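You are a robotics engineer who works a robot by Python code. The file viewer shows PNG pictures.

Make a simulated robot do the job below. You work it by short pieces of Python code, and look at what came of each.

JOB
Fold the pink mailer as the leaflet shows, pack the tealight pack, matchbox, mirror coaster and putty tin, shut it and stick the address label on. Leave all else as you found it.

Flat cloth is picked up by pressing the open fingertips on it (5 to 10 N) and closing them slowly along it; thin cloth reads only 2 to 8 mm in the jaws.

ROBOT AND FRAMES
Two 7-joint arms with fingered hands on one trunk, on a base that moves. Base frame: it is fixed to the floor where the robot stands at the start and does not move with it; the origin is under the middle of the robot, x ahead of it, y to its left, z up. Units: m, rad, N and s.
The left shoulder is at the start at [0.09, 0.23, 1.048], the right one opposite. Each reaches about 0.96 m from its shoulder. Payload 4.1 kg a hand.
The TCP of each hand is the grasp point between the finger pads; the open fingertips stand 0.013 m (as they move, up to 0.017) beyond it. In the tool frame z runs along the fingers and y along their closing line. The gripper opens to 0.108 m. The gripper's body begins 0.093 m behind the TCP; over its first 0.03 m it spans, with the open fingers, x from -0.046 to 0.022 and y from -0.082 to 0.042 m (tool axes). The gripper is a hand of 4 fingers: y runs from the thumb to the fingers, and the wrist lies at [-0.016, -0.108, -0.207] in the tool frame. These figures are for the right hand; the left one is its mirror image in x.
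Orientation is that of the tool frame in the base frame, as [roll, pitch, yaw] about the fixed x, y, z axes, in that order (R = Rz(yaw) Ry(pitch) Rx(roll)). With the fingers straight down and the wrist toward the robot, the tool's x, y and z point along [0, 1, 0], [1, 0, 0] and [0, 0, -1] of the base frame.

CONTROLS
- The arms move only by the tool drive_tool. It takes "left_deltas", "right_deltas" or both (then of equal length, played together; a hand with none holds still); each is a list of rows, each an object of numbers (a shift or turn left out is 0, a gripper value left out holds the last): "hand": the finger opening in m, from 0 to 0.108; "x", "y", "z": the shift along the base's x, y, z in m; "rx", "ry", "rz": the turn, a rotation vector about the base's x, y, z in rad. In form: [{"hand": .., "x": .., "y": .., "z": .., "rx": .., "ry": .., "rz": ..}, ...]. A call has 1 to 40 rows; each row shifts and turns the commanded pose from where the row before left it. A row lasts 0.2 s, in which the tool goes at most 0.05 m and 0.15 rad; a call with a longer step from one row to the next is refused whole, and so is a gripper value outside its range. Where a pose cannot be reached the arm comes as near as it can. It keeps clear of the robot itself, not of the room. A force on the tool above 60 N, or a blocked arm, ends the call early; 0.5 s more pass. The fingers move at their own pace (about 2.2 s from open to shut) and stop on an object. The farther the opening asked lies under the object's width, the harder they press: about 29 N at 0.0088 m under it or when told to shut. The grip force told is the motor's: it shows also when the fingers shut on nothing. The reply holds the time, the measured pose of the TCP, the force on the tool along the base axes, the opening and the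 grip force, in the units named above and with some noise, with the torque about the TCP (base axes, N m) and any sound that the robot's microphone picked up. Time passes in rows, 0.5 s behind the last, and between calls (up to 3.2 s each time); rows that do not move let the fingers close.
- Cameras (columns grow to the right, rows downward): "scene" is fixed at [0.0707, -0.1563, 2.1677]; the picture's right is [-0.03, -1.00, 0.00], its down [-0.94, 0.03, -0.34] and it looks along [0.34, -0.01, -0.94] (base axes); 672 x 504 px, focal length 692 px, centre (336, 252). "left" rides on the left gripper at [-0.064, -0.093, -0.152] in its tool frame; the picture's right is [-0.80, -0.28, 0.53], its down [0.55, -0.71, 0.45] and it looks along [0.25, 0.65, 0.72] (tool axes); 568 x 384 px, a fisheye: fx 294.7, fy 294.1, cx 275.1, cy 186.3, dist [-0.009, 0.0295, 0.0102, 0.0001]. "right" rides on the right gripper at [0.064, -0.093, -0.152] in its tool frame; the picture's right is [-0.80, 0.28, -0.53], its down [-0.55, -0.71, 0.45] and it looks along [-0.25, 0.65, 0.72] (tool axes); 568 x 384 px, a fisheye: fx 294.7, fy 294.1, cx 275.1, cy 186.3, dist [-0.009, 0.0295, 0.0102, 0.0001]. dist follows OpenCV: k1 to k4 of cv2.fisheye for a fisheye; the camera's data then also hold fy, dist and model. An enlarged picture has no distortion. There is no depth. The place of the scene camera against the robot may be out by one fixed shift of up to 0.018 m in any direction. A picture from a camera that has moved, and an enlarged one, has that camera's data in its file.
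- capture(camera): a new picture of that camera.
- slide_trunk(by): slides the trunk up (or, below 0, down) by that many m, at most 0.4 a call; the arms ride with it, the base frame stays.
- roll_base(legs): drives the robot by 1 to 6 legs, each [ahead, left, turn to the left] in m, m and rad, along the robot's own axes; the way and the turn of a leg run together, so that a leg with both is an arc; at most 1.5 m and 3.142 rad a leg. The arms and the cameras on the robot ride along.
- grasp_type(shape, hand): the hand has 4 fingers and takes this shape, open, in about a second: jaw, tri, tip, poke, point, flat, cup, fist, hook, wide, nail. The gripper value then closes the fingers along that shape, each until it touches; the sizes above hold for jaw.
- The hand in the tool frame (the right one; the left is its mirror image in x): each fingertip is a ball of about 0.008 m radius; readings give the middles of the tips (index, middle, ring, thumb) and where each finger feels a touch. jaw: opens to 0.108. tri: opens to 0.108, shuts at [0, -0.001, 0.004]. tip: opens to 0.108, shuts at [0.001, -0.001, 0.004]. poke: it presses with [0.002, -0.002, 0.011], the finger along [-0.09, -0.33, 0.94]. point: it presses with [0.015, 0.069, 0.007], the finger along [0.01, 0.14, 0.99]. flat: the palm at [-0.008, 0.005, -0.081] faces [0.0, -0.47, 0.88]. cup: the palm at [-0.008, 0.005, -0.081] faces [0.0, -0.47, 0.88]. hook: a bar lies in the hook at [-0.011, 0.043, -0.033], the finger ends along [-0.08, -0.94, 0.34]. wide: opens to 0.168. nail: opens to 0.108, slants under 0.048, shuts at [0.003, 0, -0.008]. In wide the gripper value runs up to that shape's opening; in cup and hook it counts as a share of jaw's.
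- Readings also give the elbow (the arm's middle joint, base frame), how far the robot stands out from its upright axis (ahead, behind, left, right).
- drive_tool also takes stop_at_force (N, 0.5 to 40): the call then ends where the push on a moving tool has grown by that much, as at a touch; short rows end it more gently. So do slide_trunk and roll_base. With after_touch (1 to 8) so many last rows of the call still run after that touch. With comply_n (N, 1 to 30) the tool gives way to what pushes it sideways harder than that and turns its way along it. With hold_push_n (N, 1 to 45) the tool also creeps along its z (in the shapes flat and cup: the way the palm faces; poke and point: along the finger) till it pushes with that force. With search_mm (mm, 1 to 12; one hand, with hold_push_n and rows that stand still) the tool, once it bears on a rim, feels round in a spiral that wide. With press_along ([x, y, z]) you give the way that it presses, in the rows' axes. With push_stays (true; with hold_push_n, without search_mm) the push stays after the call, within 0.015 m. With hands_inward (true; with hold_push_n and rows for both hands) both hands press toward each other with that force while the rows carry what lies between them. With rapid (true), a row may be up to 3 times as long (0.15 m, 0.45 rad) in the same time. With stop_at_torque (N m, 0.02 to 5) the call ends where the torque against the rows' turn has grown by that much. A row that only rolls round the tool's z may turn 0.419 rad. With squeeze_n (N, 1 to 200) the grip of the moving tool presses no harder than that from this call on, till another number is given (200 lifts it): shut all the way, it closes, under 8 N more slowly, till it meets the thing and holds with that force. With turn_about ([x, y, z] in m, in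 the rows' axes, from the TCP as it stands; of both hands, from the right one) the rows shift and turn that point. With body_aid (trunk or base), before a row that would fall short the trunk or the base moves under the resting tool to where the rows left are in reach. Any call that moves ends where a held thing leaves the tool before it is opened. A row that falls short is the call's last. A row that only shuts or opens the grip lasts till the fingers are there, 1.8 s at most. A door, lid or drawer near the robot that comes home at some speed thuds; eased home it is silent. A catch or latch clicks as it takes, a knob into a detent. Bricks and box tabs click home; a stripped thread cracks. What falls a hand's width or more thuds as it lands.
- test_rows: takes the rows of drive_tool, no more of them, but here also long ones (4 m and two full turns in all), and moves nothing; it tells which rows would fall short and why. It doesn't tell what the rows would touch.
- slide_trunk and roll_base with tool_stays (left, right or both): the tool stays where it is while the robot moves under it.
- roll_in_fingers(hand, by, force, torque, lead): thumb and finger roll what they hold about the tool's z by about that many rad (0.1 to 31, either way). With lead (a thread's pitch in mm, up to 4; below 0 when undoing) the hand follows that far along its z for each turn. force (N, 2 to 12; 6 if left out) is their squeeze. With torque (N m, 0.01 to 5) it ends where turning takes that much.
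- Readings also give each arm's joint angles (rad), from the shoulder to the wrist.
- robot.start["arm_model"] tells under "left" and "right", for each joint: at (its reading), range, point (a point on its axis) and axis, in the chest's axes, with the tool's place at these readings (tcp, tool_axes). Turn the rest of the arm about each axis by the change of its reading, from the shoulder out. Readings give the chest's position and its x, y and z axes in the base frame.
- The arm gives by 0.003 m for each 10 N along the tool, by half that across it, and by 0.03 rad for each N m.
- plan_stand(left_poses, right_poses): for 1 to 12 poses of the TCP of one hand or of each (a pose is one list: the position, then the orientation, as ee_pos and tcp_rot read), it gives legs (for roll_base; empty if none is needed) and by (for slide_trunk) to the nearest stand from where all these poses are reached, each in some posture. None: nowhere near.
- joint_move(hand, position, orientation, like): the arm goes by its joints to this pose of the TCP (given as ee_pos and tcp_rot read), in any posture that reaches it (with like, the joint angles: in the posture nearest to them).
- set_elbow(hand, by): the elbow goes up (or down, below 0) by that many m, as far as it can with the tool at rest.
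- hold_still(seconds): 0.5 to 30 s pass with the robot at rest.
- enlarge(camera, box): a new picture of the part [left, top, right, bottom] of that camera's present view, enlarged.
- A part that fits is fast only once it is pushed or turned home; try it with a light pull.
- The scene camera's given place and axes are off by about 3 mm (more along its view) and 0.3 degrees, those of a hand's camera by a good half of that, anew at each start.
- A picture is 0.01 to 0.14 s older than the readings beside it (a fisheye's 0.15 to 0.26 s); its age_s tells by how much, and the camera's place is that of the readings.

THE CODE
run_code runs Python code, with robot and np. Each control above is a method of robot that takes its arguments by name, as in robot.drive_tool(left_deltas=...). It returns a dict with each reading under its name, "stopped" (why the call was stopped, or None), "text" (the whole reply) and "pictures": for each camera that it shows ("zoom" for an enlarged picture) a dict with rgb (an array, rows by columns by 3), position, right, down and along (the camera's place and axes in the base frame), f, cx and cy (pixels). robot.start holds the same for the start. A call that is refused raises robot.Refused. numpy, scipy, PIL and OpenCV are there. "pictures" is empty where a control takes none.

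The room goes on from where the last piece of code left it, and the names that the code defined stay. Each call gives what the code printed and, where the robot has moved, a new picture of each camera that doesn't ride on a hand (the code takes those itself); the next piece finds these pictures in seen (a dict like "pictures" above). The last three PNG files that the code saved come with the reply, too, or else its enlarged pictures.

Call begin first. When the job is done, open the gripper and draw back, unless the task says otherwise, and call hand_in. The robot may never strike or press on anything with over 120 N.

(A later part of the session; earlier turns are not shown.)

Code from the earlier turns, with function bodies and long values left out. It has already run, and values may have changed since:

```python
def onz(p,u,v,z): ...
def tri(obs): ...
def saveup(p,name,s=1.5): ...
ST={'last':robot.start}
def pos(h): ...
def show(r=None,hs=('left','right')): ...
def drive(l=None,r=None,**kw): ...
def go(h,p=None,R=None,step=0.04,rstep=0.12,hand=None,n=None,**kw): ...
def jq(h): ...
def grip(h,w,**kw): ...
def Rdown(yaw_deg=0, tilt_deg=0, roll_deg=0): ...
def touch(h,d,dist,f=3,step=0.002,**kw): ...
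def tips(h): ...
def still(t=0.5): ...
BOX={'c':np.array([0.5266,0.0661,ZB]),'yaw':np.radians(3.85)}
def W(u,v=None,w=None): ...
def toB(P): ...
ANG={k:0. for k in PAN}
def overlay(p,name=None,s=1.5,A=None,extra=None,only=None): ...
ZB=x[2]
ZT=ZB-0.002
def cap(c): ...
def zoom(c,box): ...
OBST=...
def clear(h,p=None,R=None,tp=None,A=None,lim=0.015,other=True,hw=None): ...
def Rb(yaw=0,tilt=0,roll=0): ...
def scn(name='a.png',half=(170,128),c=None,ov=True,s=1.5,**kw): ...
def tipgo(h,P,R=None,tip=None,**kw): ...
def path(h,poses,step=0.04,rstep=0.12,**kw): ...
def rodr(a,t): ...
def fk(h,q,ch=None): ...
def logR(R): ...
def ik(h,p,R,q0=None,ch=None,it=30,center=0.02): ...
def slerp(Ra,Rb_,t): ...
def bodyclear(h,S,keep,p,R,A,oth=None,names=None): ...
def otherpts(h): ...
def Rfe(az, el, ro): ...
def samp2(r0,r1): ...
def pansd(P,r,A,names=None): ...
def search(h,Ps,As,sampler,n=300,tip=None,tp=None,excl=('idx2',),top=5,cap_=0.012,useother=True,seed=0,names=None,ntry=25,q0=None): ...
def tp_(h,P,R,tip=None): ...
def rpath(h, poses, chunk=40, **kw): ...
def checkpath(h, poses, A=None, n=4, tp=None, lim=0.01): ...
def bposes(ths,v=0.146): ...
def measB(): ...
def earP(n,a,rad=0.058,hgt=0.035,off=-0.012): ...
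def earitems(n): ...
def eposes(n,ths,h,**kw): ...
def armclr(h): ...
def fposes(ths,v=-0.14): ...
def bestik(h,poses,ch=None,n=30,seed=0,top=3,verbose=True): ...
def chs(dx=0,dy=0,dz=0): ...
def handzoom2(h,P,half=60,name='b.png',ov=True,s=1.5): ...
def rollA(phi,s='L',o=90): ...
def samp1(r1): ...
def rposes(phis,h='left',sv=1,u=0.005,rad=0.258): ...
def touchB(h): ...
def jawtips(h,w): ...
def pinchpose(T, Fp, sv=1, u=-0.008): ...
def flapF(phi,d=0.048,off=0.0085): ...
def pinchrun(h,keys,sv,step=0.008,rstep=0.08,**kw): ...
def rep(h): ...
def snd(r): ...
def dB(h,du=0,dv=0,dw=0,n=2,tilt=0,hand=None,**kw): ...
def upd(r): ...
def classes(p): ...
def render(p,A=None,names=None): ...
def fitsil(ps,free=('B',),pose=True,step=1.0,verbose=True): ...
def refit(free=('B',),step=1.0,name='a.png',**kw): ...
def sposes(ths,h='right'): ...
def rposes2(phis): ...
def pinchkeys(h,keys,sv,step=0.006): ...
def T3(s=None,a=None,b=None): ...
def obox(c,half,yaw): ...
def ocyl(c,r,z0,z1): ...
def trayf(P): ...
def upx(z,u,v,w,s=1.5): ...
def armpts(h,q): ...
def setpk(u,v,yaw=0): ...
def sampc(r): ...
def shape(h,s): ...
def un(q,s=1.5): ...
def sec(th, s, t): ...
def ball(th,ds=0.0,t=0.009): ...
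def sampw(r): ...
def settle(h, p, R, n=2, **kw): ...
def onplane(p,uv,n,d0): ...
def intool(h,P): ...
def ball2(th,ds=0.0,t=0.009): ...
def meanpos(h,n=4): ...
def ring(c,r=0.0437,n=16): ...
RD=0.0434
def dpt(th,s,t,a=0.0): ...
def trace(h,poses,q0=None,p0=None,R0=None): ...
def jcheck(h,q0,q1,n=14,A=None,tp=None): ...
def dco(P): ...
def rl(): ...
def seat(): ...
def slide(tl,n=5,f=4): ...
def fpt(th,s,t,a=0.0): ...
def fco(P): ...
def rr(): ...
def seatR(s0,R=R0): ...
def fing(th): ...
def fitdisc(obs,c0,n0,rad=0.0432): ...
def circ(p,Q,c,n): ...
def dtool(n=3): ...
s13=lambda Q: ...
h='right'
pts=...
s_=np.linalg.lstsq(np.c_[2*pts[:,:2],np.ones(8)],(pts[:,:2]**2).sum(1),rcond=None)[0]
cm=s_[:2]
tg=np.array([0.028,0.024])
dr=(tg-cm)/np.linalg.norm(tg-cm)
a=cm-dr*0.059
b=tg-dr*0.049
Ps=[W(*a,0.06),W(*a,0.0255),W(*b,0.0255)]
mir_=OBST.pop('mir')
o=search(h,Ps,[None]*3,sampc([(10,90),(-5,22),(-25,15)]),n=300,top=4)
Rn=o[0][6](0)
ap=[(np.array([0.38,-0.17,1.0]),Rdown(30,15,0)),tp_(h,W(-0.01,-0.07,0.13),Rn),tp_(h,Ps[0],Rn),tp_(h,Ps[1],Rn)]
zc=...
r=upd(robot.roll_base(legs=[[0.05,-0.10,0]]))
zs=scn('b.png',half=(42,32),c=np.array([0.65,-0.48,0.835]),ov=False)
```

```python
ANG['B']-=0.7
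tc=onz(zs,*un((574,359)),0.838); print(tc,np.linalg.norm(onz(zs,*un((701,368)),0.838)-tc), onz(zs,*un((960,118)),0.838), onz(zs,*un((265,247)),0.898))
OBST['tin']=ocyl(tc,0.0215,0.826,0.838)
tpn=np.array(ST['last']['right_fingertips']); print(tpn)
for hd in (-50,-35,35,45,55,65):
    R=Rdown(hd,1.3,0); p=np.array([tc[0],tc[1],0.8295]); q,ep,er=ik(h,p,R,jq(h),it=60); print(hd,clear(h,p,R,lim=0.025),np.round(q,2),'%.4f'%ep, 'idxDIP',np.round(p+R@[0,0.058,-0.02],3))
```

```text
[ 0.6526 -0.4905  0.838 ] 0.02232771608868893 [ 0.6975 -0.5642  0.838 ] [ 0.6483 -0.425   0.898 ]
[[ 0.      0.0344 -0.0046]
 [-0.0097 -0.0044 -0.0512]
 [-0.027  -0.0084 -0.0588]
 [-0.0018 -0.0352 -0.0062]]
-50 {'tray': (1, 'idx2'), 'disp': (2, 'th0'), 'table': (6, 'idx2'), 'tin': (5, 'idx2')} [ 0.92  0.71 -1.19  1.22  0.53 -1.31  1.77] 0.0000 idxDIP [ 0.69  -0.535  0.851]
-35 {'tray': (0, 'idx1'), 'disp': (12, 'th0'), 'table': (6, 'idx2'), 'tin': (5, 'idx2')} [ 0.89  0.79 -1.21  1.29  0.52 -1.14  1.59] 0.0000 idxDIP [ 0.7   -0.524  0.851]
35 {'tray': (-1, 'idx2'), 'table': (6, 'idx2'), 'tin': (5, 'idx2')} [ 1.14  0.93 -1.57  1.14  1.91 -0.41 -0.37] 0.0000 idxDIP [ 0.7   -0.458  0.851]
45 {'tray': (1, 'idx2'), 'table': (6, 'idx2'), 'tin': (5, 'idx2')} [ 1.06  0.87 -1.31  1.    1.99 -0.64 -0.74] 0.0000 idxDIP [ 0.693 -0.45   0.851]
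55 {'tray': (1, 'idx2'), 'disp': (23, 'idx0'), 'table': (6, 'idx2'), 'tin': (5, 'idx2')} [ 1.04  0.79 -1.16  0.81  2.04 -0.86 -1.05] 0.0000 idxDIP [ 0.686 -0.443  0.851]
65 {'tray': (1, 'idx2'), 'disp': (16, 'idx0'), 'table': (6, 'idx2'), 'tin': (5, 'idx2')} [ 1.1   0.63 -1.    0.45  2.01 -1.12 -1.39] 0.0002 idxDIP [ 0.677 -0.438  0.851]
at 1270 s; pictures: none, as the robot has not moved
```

```python
Rg=Rdown(50,1.3,0); pg=np.array([tc[0],tc[1],0.826+0.024])+Rg@[0.0005,0.0,0]
ap=[(np.array([0.56,-0.48,0.99]),Rdown(35,0,0)),(pg+[0,0,0.08],Rg),(pg,Rg)]
if checkpath(h,ap,lim=0.03):
    r=path(h,ap[:2],step=0.03); r=settle(h,pg,Rg,step=0.012); print(armclr(h),jq(h))
    za=handzoom2(h,tc,60,'a.png',ov=False); overlay(za,'a.png',1.5,extra=np.r_[ring(tc,0.022,16),tips(h)[[0,3]]],only=['base'])
```

```text
path right {'tray': (16, 'idx2', 2), 'disp': (29, 'idx0', 2), 'table': (27, 'idx2', 2), 'tin': (14, 'idx2', 2)} margin 0.20 arm 0.167  
('disp', 0.169) [ 1.023  0.897 -1.164  1.052  1.887 -0.757 -0.77 ]
at 1276 s; pictures: scene, a.png
```

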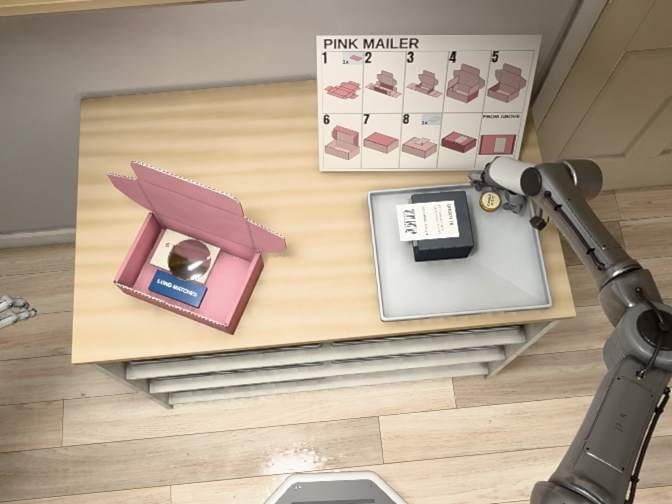

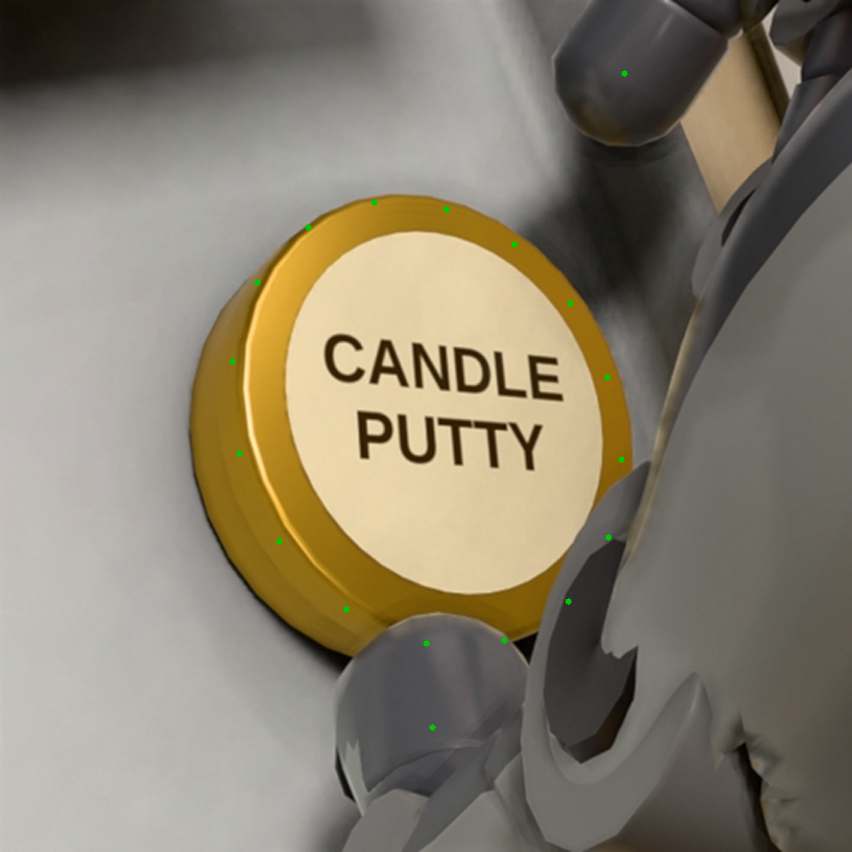

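```python
X,e=tri([(zs,*un((574,359))),(za,*un((444,412)))]); print(X,e,onz(za,*un((444,412)),0.838),onz(za,*un((444,412)),X[2]))
tc2=(onz(za,*un((444,412)),X[2])+X)/2
pg=np.array([tc2[0],tc2[1],0.826+0.010])+Rg@[0.0003,0.0005,0]
r=settle(h,pg,Rg,step=0.004,stop_at_force=3); r=touch(h,[0,0,-1],0.012,f=2,step=0.001); r=still(0.5); show(r,[h]); print(tips(h)[[0,3]])
r=drive(r=[{'hand':0.0}]+[{'x':0}]*5,squeeze_n=8,hold_push_n=3,press_along=[0,0,-1]); show(r,[h]); print(tips(h)[[0,3]]); pg=pos(h).copy()
r=drive(r=[{'z':0.004}]*3); show(r,[h])
z1=zoom(h,[190,190,330,330]); saveup(z1,'a.png',1.0)
r=still(6); show(r,[h]); print(r['right_mean force']); z2=zoom(h,[190,190,330,330]); saveup(z2,'b.png',1.0)
```

```text
[ 0.6527 -0.4906  0.8385] [0.00033801382311463046, 0.00033801382311478333] [ 0.6534 -0.4906  0.838 ] [ 0.653  -0.4907  0.8385]
t 1280.5 stopped: None
  right p [0.6524, -0.4894, 0.8315] rpy [3.117, 0.001, 2.451] F [-0.4, -0.4, -0.4] w 0.0538 gf 0.0
[[ 0.6742 -0.463   0.8369]
 [ 0.6323 -0.5167  0.8366]]
t 1283.0 stopped: None
  right p [0.6535, -0.4903, 0.829] rpy [3.115, 0.001, 2.452] F [0.5, -0.1, 2.9] w 0.0398 gf 7.8
  > right_touch: [[0.0012, 0.0202, -0.008], -, -, [-0.0009, -0.0241, -0.0079]]
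[[ 0.6685 -0.4707  0.838 ]
 [ 0.6351 -0.5148  0.8376]]
t 1284.1 stopped: None
  right p [0.6543, -0.49, 0.8416] rpy [3.115, 0.001, 2.452] F [0.6, -0.4, -0.9] w 0.0393 gf 8.7
  > right_touch: [[0.0006, 0.0203, -0.0071], -, -, [-0.001, -0.0229, -0.0085]]
t 1290.1 stopped: None
  right p [0.6542, -0.4899, 0.8415] rpy [3.115, 0.001, 2.452] F [-0.2, -0.2, 0.2] w 0.0393 gf 8.3
  > right_touch: [[0.0015, 0.02, -0.0063], -, -, [-0.0008, -0.0231, -0.0086]]
[-0.01, 0.0, -0.21]
at 1290 s; pictures: scene, a.png, b.png
```

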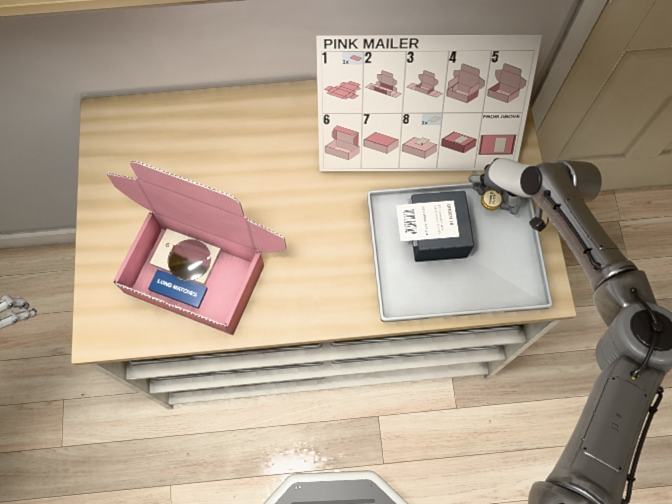

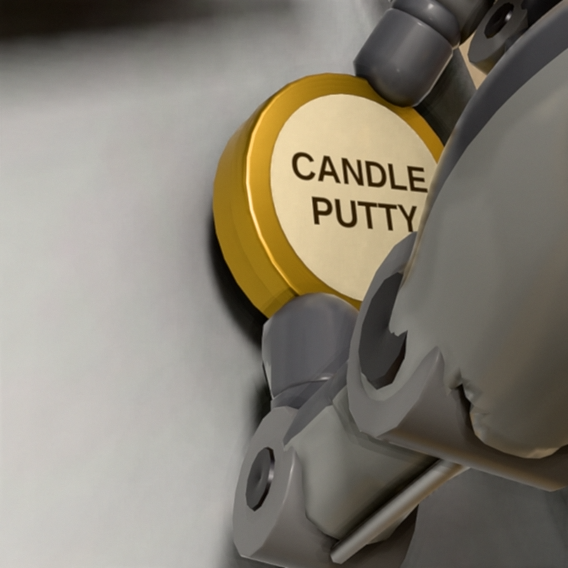

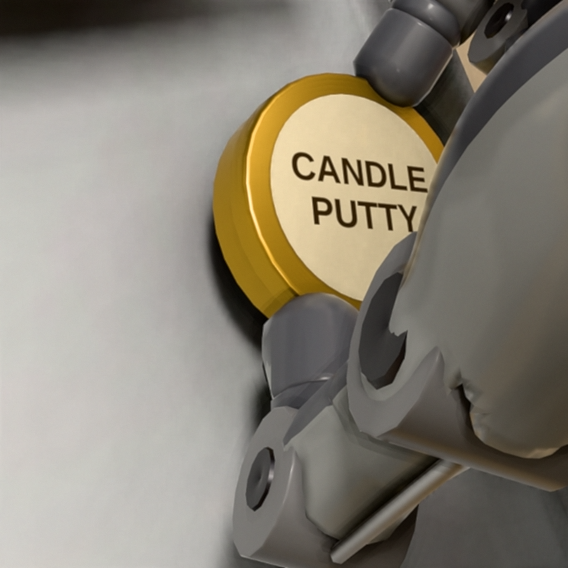

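```python
r=go(h,pg+[0,0,0.002],step=0.004); r=touch(h,[0,0,-1],0.004,f=1.5,step=0.001); r=grip(h,0.051); r=still(0.5); print(pos(h),r['right_mean force'])
r=touch(h,[0,0,-1],0.010,f=2.5,step=0.001); r=drive(r=[{'z':0}]*4,hold_push_n=3,press_along=[0,0,-1]); show(r,[h]); print(tips(h)[[0,3]])
r=grip(h,0.047); r=drive(r=[{'z':0}]*4,hold_push_n=3,press_along=[0,0,-1]); show(r,[h]); print(tips(h)[[0,3]])
r=drive(r=[{'hand':0.0}]+[{'x':0}]*5,squeeze_n=8,hold_push_n=3,press_along=[0,0,-1]); show(r,[h]); print(tips(h)[[0,3]]); pg=pos(h).copy()
r=drive(r=[{'z':0.004}]*3); show(r,[h]); r=still(3); show(r,[h])
z2=zoom(h,[190,190,330,330]); saveup(z2,'b.png',1.0)
```

```text
[ 0.6513 -0.4903  0.8298] [-0.08, -0.17, -0.25]
t 1296.4 stopped: None
  right p [0.6534, -0.4893, 0.8294] rpy [3.115, 0.002, 2.452] F [-1.4, -1.0, 4.6] w 0.0513 gf 0.0
  > right_touch: [[-0.0041, 0.0509, -0.0122], -, -, [0.0024, -0.0322, 0.002]]
[[ 0.6738 -0.4639  0.8366]
 [ 0.6334 -0.5173  0.8361]]
t 1298.5 stopped: None
  right p [0.6521, -0.4901, 0.8268] rpy [3.117, 0.002, 2.451] F [-1.2, -1.6, 2.7] w 0.044 gf 0.9
  > right_touch: [[0.0012, 0.0223, -0.0068], -, -, [0.003, -0.0265, -0.001]]
[[ 0.6697 -0.4673  0.8354]
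 [ 0.6335 -0.5139  0.835 ]]
t 1300.8 stopped: None
  right p [0.6521, -0.49, 0.8265] rpy [3.116, 0.003, 2.449] F [0.2, -0.9, 2.6] w 0.0402 gf 7.5
  > right_touch: [[0.0013, 0.0227, -0.0069], -, -, [0.0002, -0.0231, -0.0073]]
[[ 0.6682 -0.4697  0.8353]
 [ 0.6339 -0.5122  0.8343]]
t 1301.9 stopped: None
  right p [0.6527, -0.4905, 0.8365] rpy [3.116, 0.003, 2.449] F [0.0, -0.2, -0.4] w 0.0396 gf 7.2
  > right_touch: [[0.0009, 0.0218, -0.0068], -, -, [-0.0017, -0.0224, -0.0078]]
t 1304.9 stopped: None
  right p [0.6527, -0.4908, 0.8365] rpy [3.116, 0.003, 2.449] F [0.2, -0.6, 0.3] w 0.0394 gf 7.7
  > right_touch: [[0.0011, 0.0224, -0.0072], -, -, [-0.0007, -0.0216, -0.0084]]
at 1305 s; pictures: scene, b.png
```

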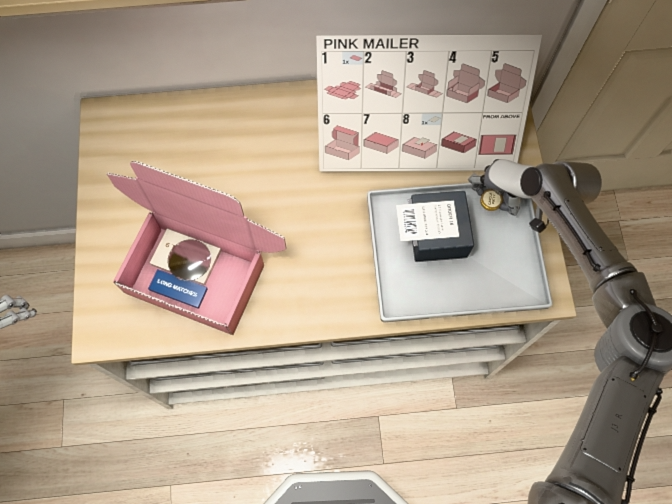

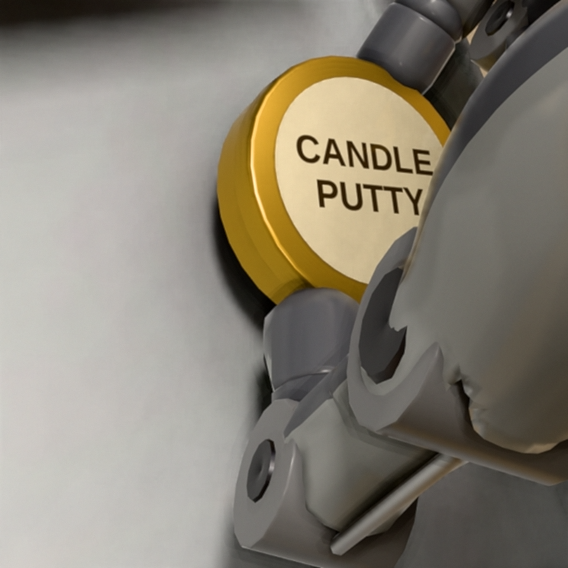

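```python
OBST.pop('tin',None)
Rp=Rb(3,0,0); pp=W(0.003,-0.0615,0.0005)
PL=[(np.array([0.635,-0.505,0.852]),Rg),(np.array([0.56,-0.515,0.855]),Rdown(35,0,0)),(np.array([0.462,-0.48,0.86]),Rdown(15,0,0)),(np.array([0.452,-0.30,0.865]),Rdown(5,0,0)),(np.array([0.44,-0.16,0.87]),Rdown(-5,0,0)),(W(-0.012,-0.19,0.10),Rb(8,0,0)),(W(-0.003,-0.062,0.10),Rp),(pp+[0,0,0.012],Rp)]
ok=checkpath(h,PL[:-1],lim=0.025); trace(h,PL); print(clear(h,pp,Rp,lim=0.02))
```

```text
path right {'disp': (13, 'idx0', 3), 'tray': (24, 'th2', 2), 'peel': (20, 'idx0', 3), 'oR': (20, 'idx2', 6), 'sR': (19, 'idx2', 6), 'iR': (21, 'th2', 6), 'lid': (23, 'idx0', 6)} margin 0.15 arm 0.148  
[ 0.635 -0.505  0.852] [ 0.95  0.93 -1.06  1.11  1.83 -0.8  -0.76] err 0.000 mg 1.04
[ 0.56  -0.515  0.855] [ 0.8   1.17 -1.15  1.61  1.33 -0.57  0.02] err 0.000 mg 0.90
[ 0.462 -0.48   0.86 ] [ 0.45  1.23 -0.95  2.03  0.56 -0.8   0.91] err 0.000 mg 0.48
[ 0.452 -0.3    0.865] [ 0.6   0.82 -1.08  2.11  0.29 -1.35  1.26] err 0.000 mg 0.39
[ 0.44 -0.16  0.87] [ 0.79  0.49 -1.26  1.99  0.24 -1.67  1.58] err 0.000 mg 0.33
[ 0.418 -0.049  0.923] [ 1.17  0.27 -1.46  1.91  0.57 -1.86  2.06] err 0.000 mg 0.15
[0.476 0.066 0.923] [ 1.48 -0.   -1.61  1.39  0.89 -1.58  2.16] err 0.000 mg 0.21
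[0.482 0.064 0.835] [ 1.3  -0.09 -1.66  1.19  0.73 -1.49  2.1 ] err 0.000 mg 0.32
{'table': (3, 'idx2'), 'mat': (20, 'th2'), 'base': (1, 'idx2'), 'F': (8, 'th0'), 'B': (14, 'idx0'), 'eBR': (13, 'ring0'), 'oR': (12, 'palm'), 'sR': (6, 'palm'), 'iR': (6, 'palm')}
at 1305 s; pictures: none, as the robot has not moved
```

```python
Rp=Rb(3,0,-3); pp=W(0.003,-0.0605,0.0005)
PL=[(np.array([0.635,-0.505,0.852]),Rg),(np.array([0.56,-0.52,0.855]),Rdown(35,0,0)),(np.array([0.452,-0.50,0.862]),Rdown(15,0,0)),(np.array([0.445,-0.30,0.865]),Rdown(8,0,0)),(np.array([0.435,-0.16,0.875]),Rdown(0,0,0)),(W(-0.012,-0.19,0.102),Rb(12,0,0)),(W(-0.003,-0.062,0.102),Rp),(pp+[0,0,0.06],Rp)]
if checkpath(h,PL,lim=0.025):
    r=path(h,PL,step=0.02,rstep=0.07); show(r,[h])
    if not r['stopped']:
        r=go(h,pp+[0,0,0.012],Rp,step=0.008,stop_at_force=3); r=settle(h,pp+[0,0,0.007],Rp,step=0.004); r=touch(h,[0,0,-1],0.012,f=2,step=0.001); r=still(0.5); show(r,[h]); print(toB(pos(h)),r['right_mean force'])
        overlay(cap(h),'a.png',2,only=['base','F'])
```

```text
path right {'tray': (24, 'th2', 2), 'disp': (21, 'idx0', 3), 'oR': (22, 'idx2', 6), 'sR': (21, 'idx2', 6), 'iR': (23, 'th2', 6), 'lid': (16, 'idx0', 7), 'F': (24, 'th1', 7), 'B': (24, 'idx1', 7)} margin 0.18 arm 0.130  
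  >> ['heard: thud'] t 1313.5
t 1313.5 stopped: stopped in row 40 (right hand): the held thing left the tool; the commanded pose is now the measured one
  right p [0.4282, -0.028, 0.9267] rpy [-3.138, 0.006, 1.35] F [0.1, -0.2, 1.1] w 0.0182 gf 0.1
  > heard: thud
at 1314 s; pictures: scene
```

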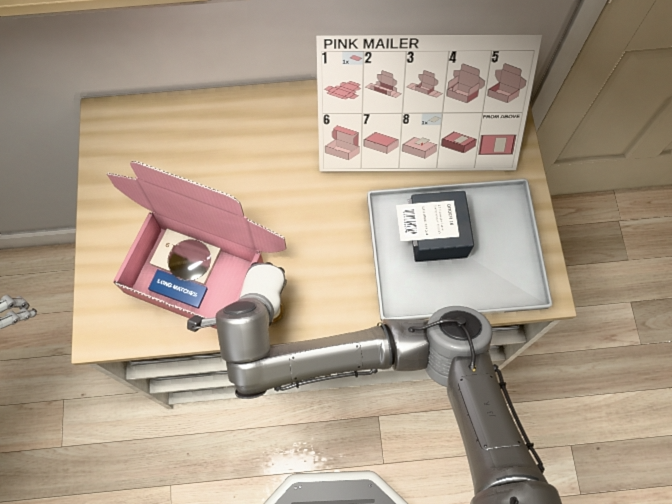

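```python
p1=cap(h); saveup(p1,'a.png',2)
r=go(h,[0.37,-0.22,1.0],Rdown(20,10,0)); zc=scn('b.png',half=(130,98),c=W(0,-0.12,0.0),ov=False); saveup(cap(h),'c.png',2)
```

```text
at 1316 s; pictures: scene, a.png, b.png, c.png
```

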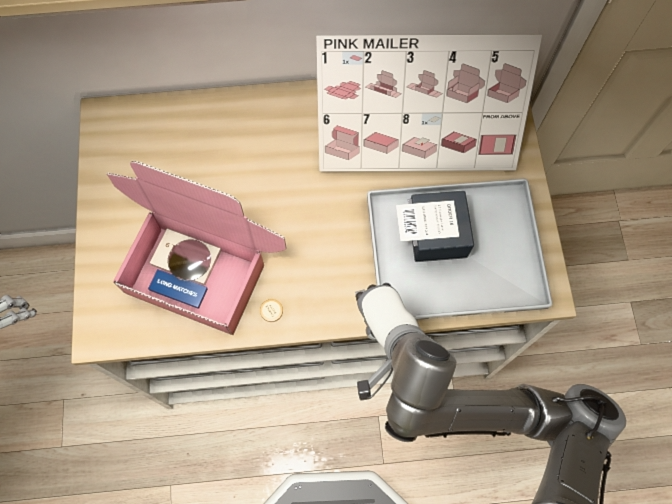

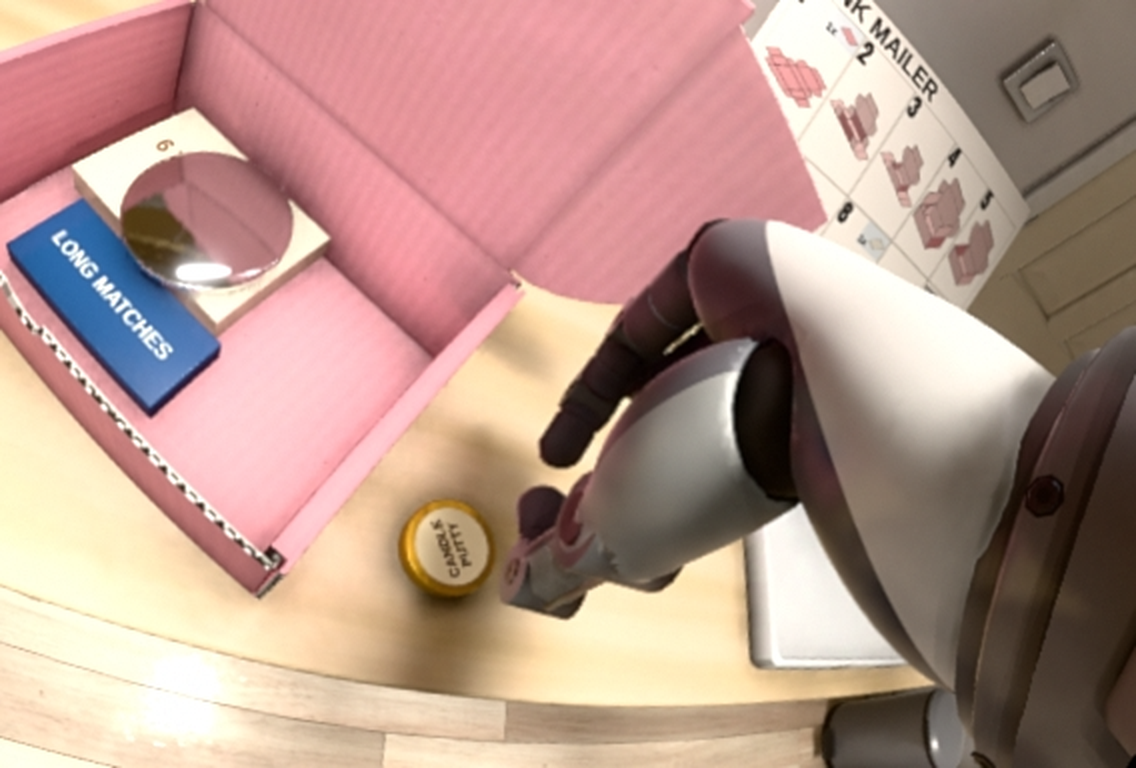

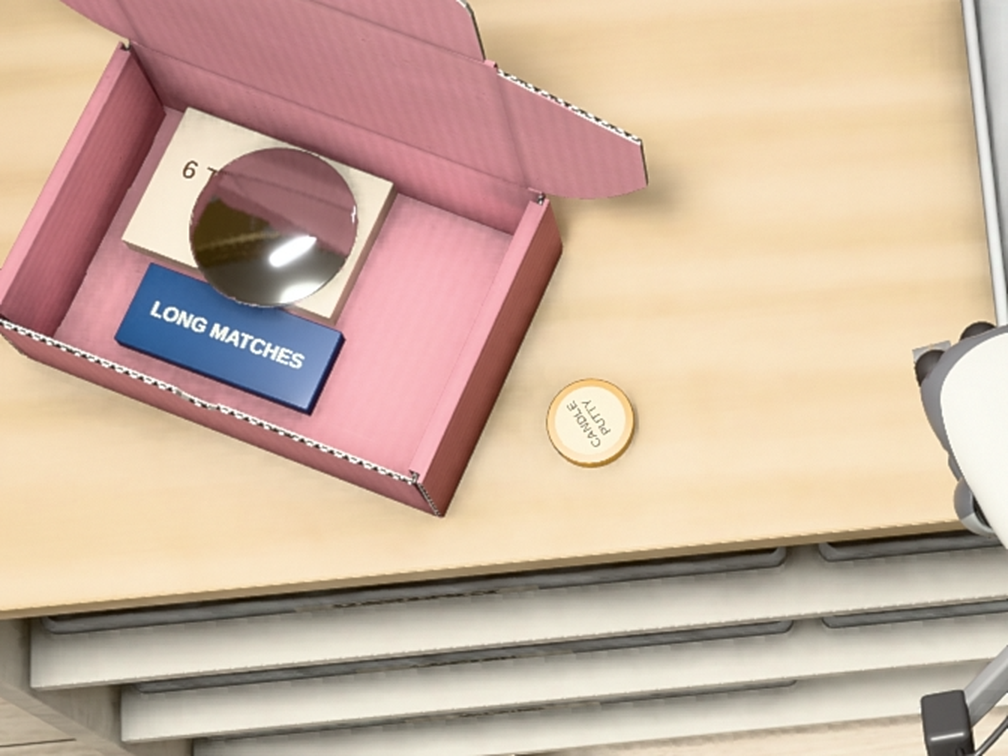

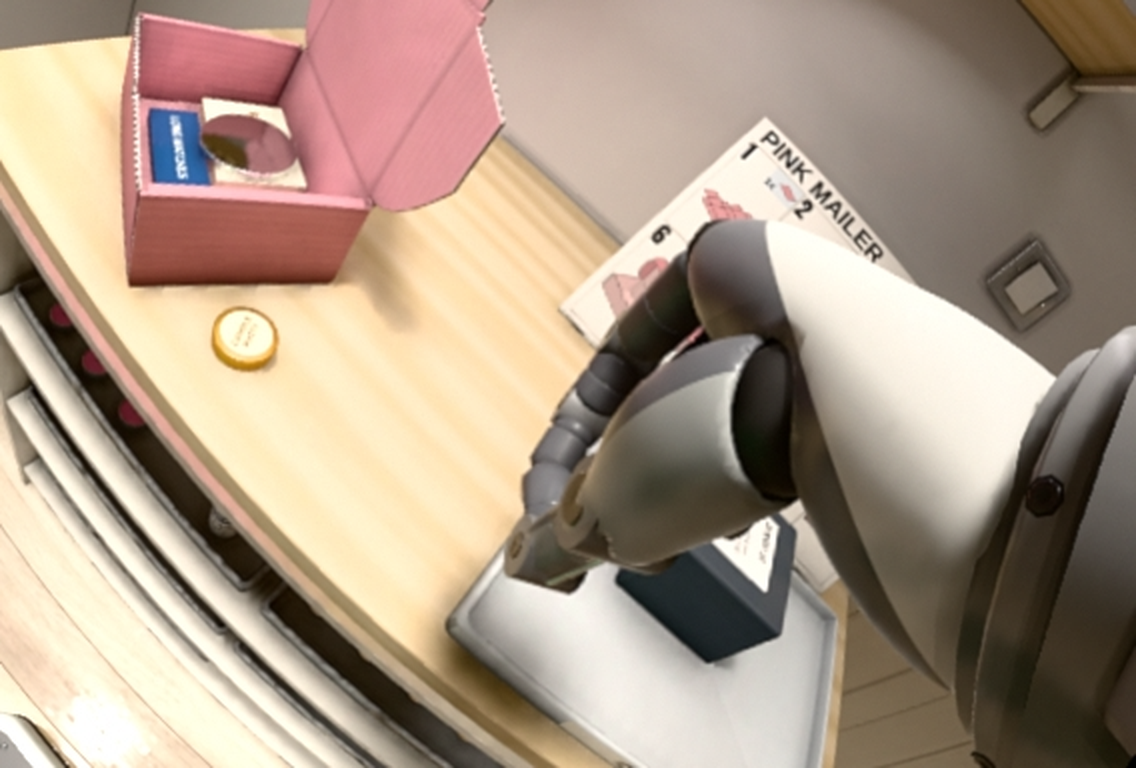

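```python
shape(h,'tri'); grip(h,0.044,squeeze_n=200); r=still(0.6); print(r['right_grip_width'],r['right_fingertips']); grip(h,0.054); r=still(0.6); print(r['right_grip_width'],r['right_fingertips'])
tc=onz(zc,*un((591,419)),ZT+0.0125); print(tc,toB(tc)); OBST['tin']=ocyl(tc,0.022,ZT,ZT+0.0125)
Rg=Rb(8,1.0,0); pg=np.array([tc[0],tc[1],ZT+0.0125+0.02])+Rg@[0.002,0.0005,0]
ap=[(pg+[0,-0.02,0.08],Rg),(pg,Rg)]
if checkpath(h,ap,lim=0.03):
    r=path(h,ap[:1],step=0.03); r=settle(h,pg,Rg,step=0.012); print(armclr(h),jq(h))
    za=handzoom2(h,tc,70,'a.png',ov=False); overlay(za,'a.png',1.5,extra=np.r_[ring(tc,0.022,16),tips(h)[[0,1,3]]],only=['base'])
```

```text
0.045 [[0.009, 0.0302, 0.004], [-0.0091, 0.0294, 0.0035], [-0.0273, -0.0077, -0.0593], [-0.0016, -0.0299, 0.0028]]
0.0529 [[0.0093, 0.0345, 0.0033], [-0.009, 0.0354, 0.004], [-0.0273, -0.0077, -0.0593], [-0.0027, -0.035, 0.0026]]
[ 0.4314 -0.0341  0.8331] [-0.0055 -0.1713  0.0105]
path right {'wR': (23, 'idx0', 0), 'oR': (23, 'idx0', 1), 'sR': (24, 'idx0', 1), 'table': (21, 'mid2', 1), 'tin': (13, 'th2', 1), 'eBR': (25, 'idx0', 1)} margin 0.06 arm 0.133  
('box', 0.127) [ 0.674  0.002 -1.117  1.604 -0.066 -1.813  1.511]
at 1329 s; pictures: scene, a.png
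```

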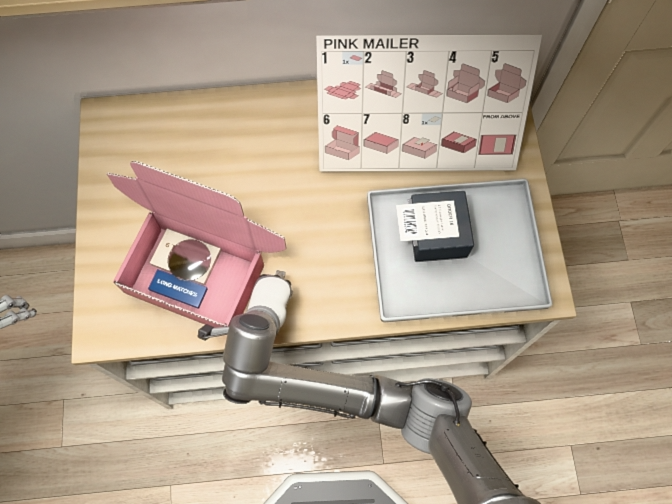

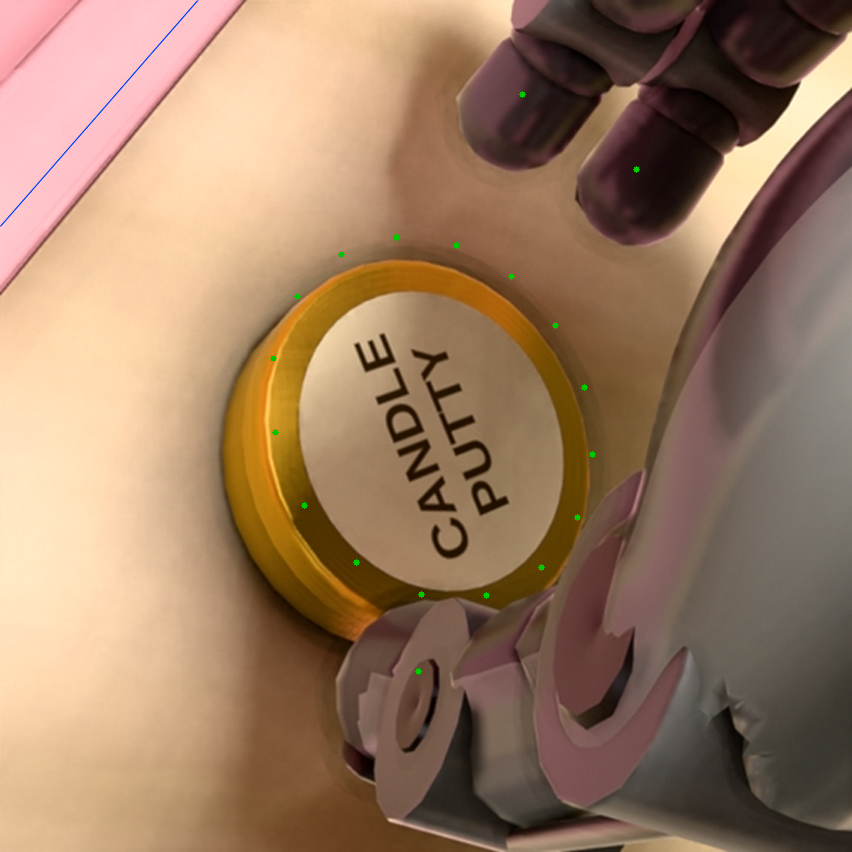

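```python
r=upd(robot.roll_base(legs=[[-0.05,0.22,0]],tool_stays='right')); show(r,[h]); print(r['robot x, y, heading'],jq(h))
za=handzoom2(h,tc,70,'a.png',ov=False); overlay(za,'a.png',1.5,extra=np.r_[ring(tc,0.022,16),tips(h)[[0,1,3]]],only=['base'])
zs=scn('b.png',half=(42,32),c=tc,ov=False)
```

```text
t 1333.8 stopped: None
  right p [0.4301, -0.0363, 0.8527] rpy [3.124, -0.002, 1.307] F [0.5, 0.0, -0.8] w 0.0527 gf 0.0
[-0.1789, 0.0735, 0.008] [ 0.536  0.452 -0.915  1.899  0.058 -1.651  1.328]
at 1334 s; pictures: scene, a.png, b.png
```

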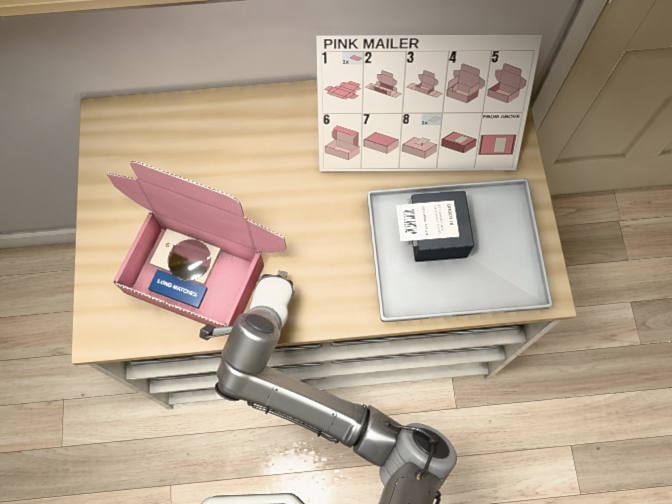

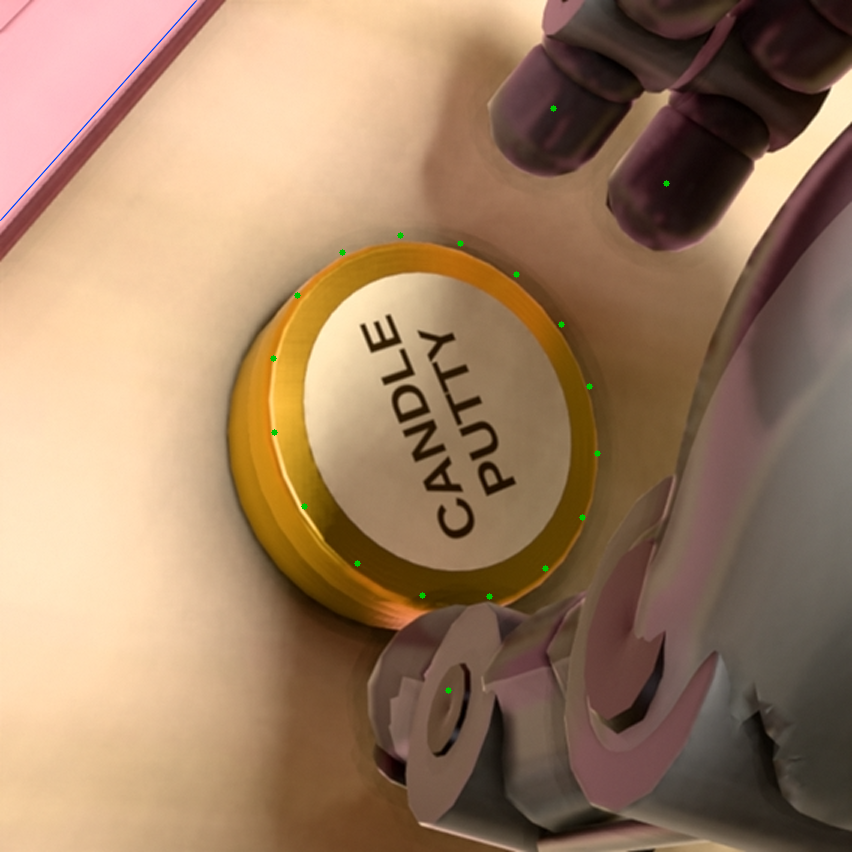

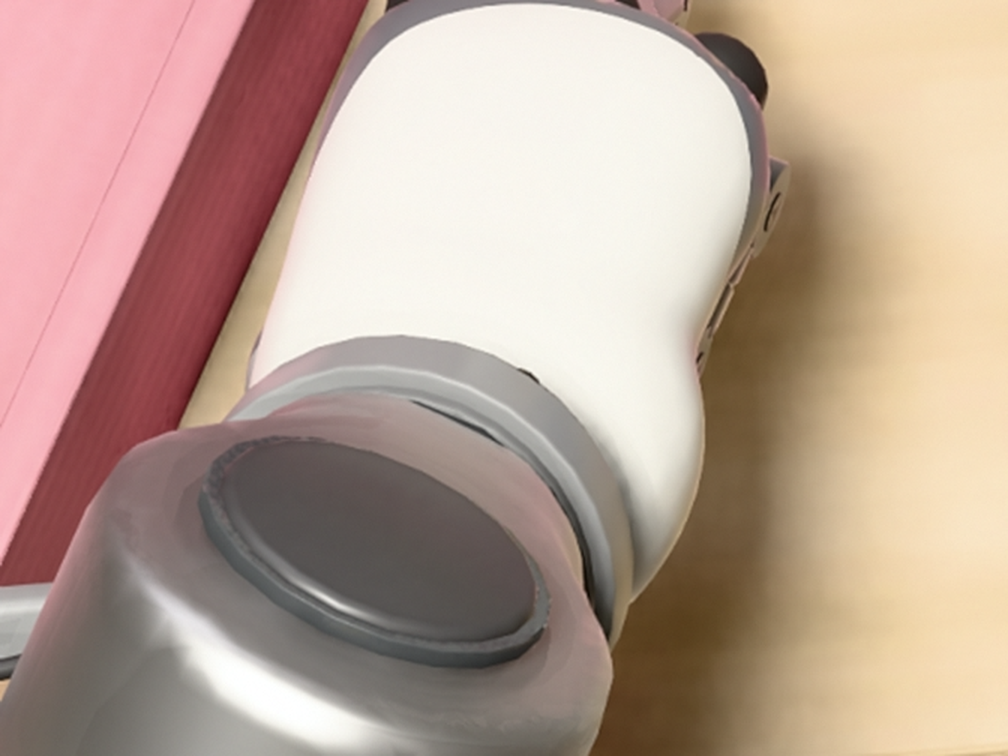

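```python
r=upd(robot.set_elbow(hand=h,by=0.15)); print(jq(h))
tc=onz(za,*un((438,421)),ZT+0.0125); pg=np.array([tc[0],tc[1],ZT+0.017])+Rg@[0.0008,0.001,0]
r=go(h,pg+[0,0,0.008],Rg,step=0.005); r=settle(h,pg,Rg,step=0.004,stop_at_force=3); r=touch(h,[0,0,-1],0.010,f=2,step=0.001); r=drive(r=[{'z':0}]*4,hold_push_n=4,press_along=[0,0,-1]); show(r,[h]); print(tips(h)[[0,1,3],2]-ZT)
r=drive(r=[{'hand':0.02}]+[{'x':0}]*4,squeeze_n=8,hold_push_n=4,press_along=[0,0,-1]); show(r,[h]); print(r['right_fingertips']); pg=pos(h).copy()
r=drive(r=[{'z':0.004}]*3); show(r,[h]); z1=zoom(h,[190,190,330,330]); saveup(z1,'a.png',1.0)
for k in range(4):
    r=drive(r=[{'y':-0.012}]*3+[{'y':0.012}]*3+[{'z':0.008,'rz':0.06}]*2+[{'z':-0.008,'rz':-0.06}]*2); r=still(2); print(r['time_s'],r['stopped'],r['right_grip_width'],r.get('right_touch'))
    if r['right_finger_force']<3 or r['right_grip_width']<0.033: break
z2=zoom(h,[190,190,330,330]); saveup(z2,'b.png',1.0)
```

```text
[ 0.995  0.733 -1.522  1.976  0.375 -1.485  1.916]
t 1341.7 stopped: None
  right p [0.4301, -0.0346, 0.8328] rpy [3.133, -0.001, 1.314] F [0.7, 0.6, 6.0] w 0.0532 gf 0.1
  > right_touch: [-, -, -, [-0.0004, -0.0389, 0.0131]]
[0.0092 0.0085 0.0093]
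t 1343.8 stopped: None
  right p [0.4302, -0.0344, 0.8329] rpy [3.127, -0.001, 1.314] F [-0.2, -0.7, 4.8] w 0.0368 gf 8.3
  > right_touch: [[0.0085, 0.02, 0.0053], [-0.008, 0.0201, 0.0051], -, [-0.0017, -0.0259, 0.0068]]
[[0.0092, 0.025, 0.0054], [-0.0088, 0.0259, 0.0044], [-0.0274, -0.0057, -0.0706], [-0.0016, -0.0305, 0.0028]]
t 1344.9 stopped: None
  right p [0.4305, -0.0345, 0.8436] rpy [3.126, -0.001, 1.314] F [-0.5, 0.3, -0.5] w 0.036 gf 8.3
  > right_touch: [[0.0077, 0.0196, 0.0049], [-0.0081, 0.0201, 0.0046], -, [-0.0023, -0.0235, 0.0044]]
1349.4 None 0.0364 [[0.0084, 0.0187, 0.0044], [-0.0083, 0.0191, 0.0054], None, [-0.0012, -0.0243, 0.004]]
1353.9 None 0.0365 [[0.0085, 0.019, 0.0051], [-0.0079, 0.0194, 0.0054], None, [-0.0024, -0.024, 0.0048]]
1358.4 None 0.0365 [[0.0081, 0.019, 0.005], [-0.0079, 0.0198, 0.0047], None, [-0.0022, -0.0236, 0.0041]]
1362.9 None 0.0363 [[0.0082, 0.0191, 0.0049], [-0.007, 0.0202, 0.0045], None, [-0.0019, -0.0242, 0.004]]
at 1363 s; pictures: scene, a.png, b.png
```

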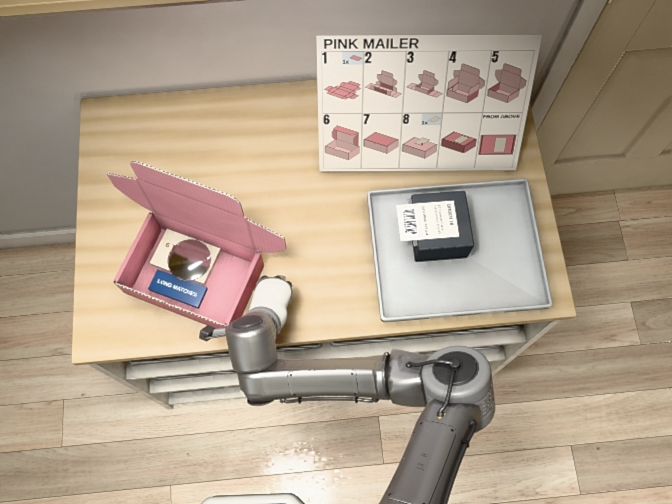

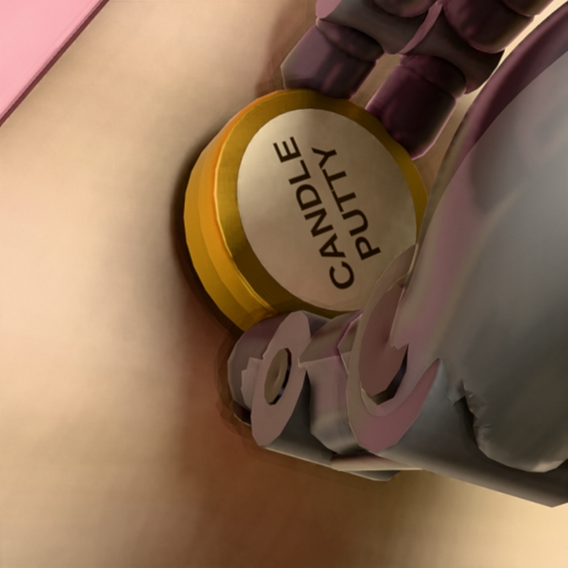

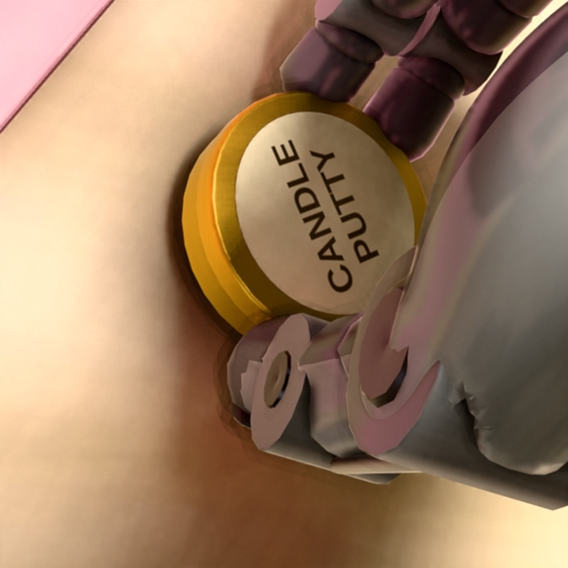

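```python
OBST.pop('tin',None)
Rp=Rb(4,1,0); pp=W(0.003,-0.061,0.0125)
PL=[(W(-0.005,-0.165,0.108),Rg),(W(0.0,-0.061,0.108),Rp),(pp+[0,0,0.02],Rp)]
print(clear(h,pp,Rp,lim=0.02))
if checkpath(h,PL,lim=0.025):
    r=path(h,PL,step=0.015,rstep=0.07); show(r,[h])
    if not r['stopped']:
        r=go(h,pp+[0,0,0.006],Rp,step=0.005,stop_at_force=3); r=touch(h,[0,0,-1],0.012,f=2,step=0.001); r=still(0.5); show(r,[h]); print(toB(pos(h)),r['right_mean force'])
        if toB(pos(h))[2]<0.0155:
            r=grip(h,0.052); snd(r); r=drive(r=[{'z':0.006}]*4,stop_at_force=3); show(r,[h])
            out=[(W(0.0,-0.061,0.11),Rp),(W(-0.05,-0.2,0.16),Rb(30,10,0))]
            if checkpath(h,out,lim=0.02): r=path(h,out,step=0.03)
        zc=scn('b.png',half=(70,52),c=W(0,0.0,0.02),ov=False)
```

```text
{'table': (2, 'th2'), 'tea': (17, 'idx2'), 'base': (0, 'th2'), 'F': (19, 'th0'), 'eBR': (16, 'ring0'), 'oR': (17, 'ring0'), 'sR': (10, 'ring0'), 'iR': (9, 'ring0')}
path right {'oR': (17, 'idx2', 1), 'sR': (13, 'ring0', 2), 'iR': (12, 'ring0', 2), 'eFR': (23, 'th2', 1), 'eBR': (19, 'ring0', 2), 'table': (22, 'th2', 2), 'tea': (21, 'idx2', 2), 'mir': (23, 'idx2', 2), 'base': (20, 'th2', 2), 'F': (21, 'th0', 2)} margin 0.40 arm 0.100  
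t 1367.2 stopped: None
  right p [0.4833, 0.0641, 0.8552] rpy [3.123, -0.002, 1.247] F [0.7, -0.4, 0.1] w 0.036 gf 8.3
  > right_touch: [[0.0084, 0.0183, 0.0042], [-0.0072, 0.0185, 0.005], -, [-0.0018, -0.0238, 0.0032]]
t 1370.7 stopped: None
  right p [0.4813, 0.0644, 0.8379] rpy [3.123, 0.0, 1.236] F [0.6, 0.6, 0.4] w 0.0368 gf 7.6
  > right_touch: [[0.0087, 0.0189, 0.005], [-0.0073, 0.0188, 0.0046], -, [-0.0018, -0.0239, 0.0046]]
[ 0.0021 -0.0612  0.0153] [0.24, -0.17, 0.51]
t 1373.9 stopped: None
  right p [0.4822, 0.0644, 0.8601] rpy [3.123, 0.0, 1.236] F [0.2, 0.3, 0.3] w 0.0521 gf 0.1
path right {} margin 0.12 arm 0.127
at 1376 s; pictures: scene, b.png
```

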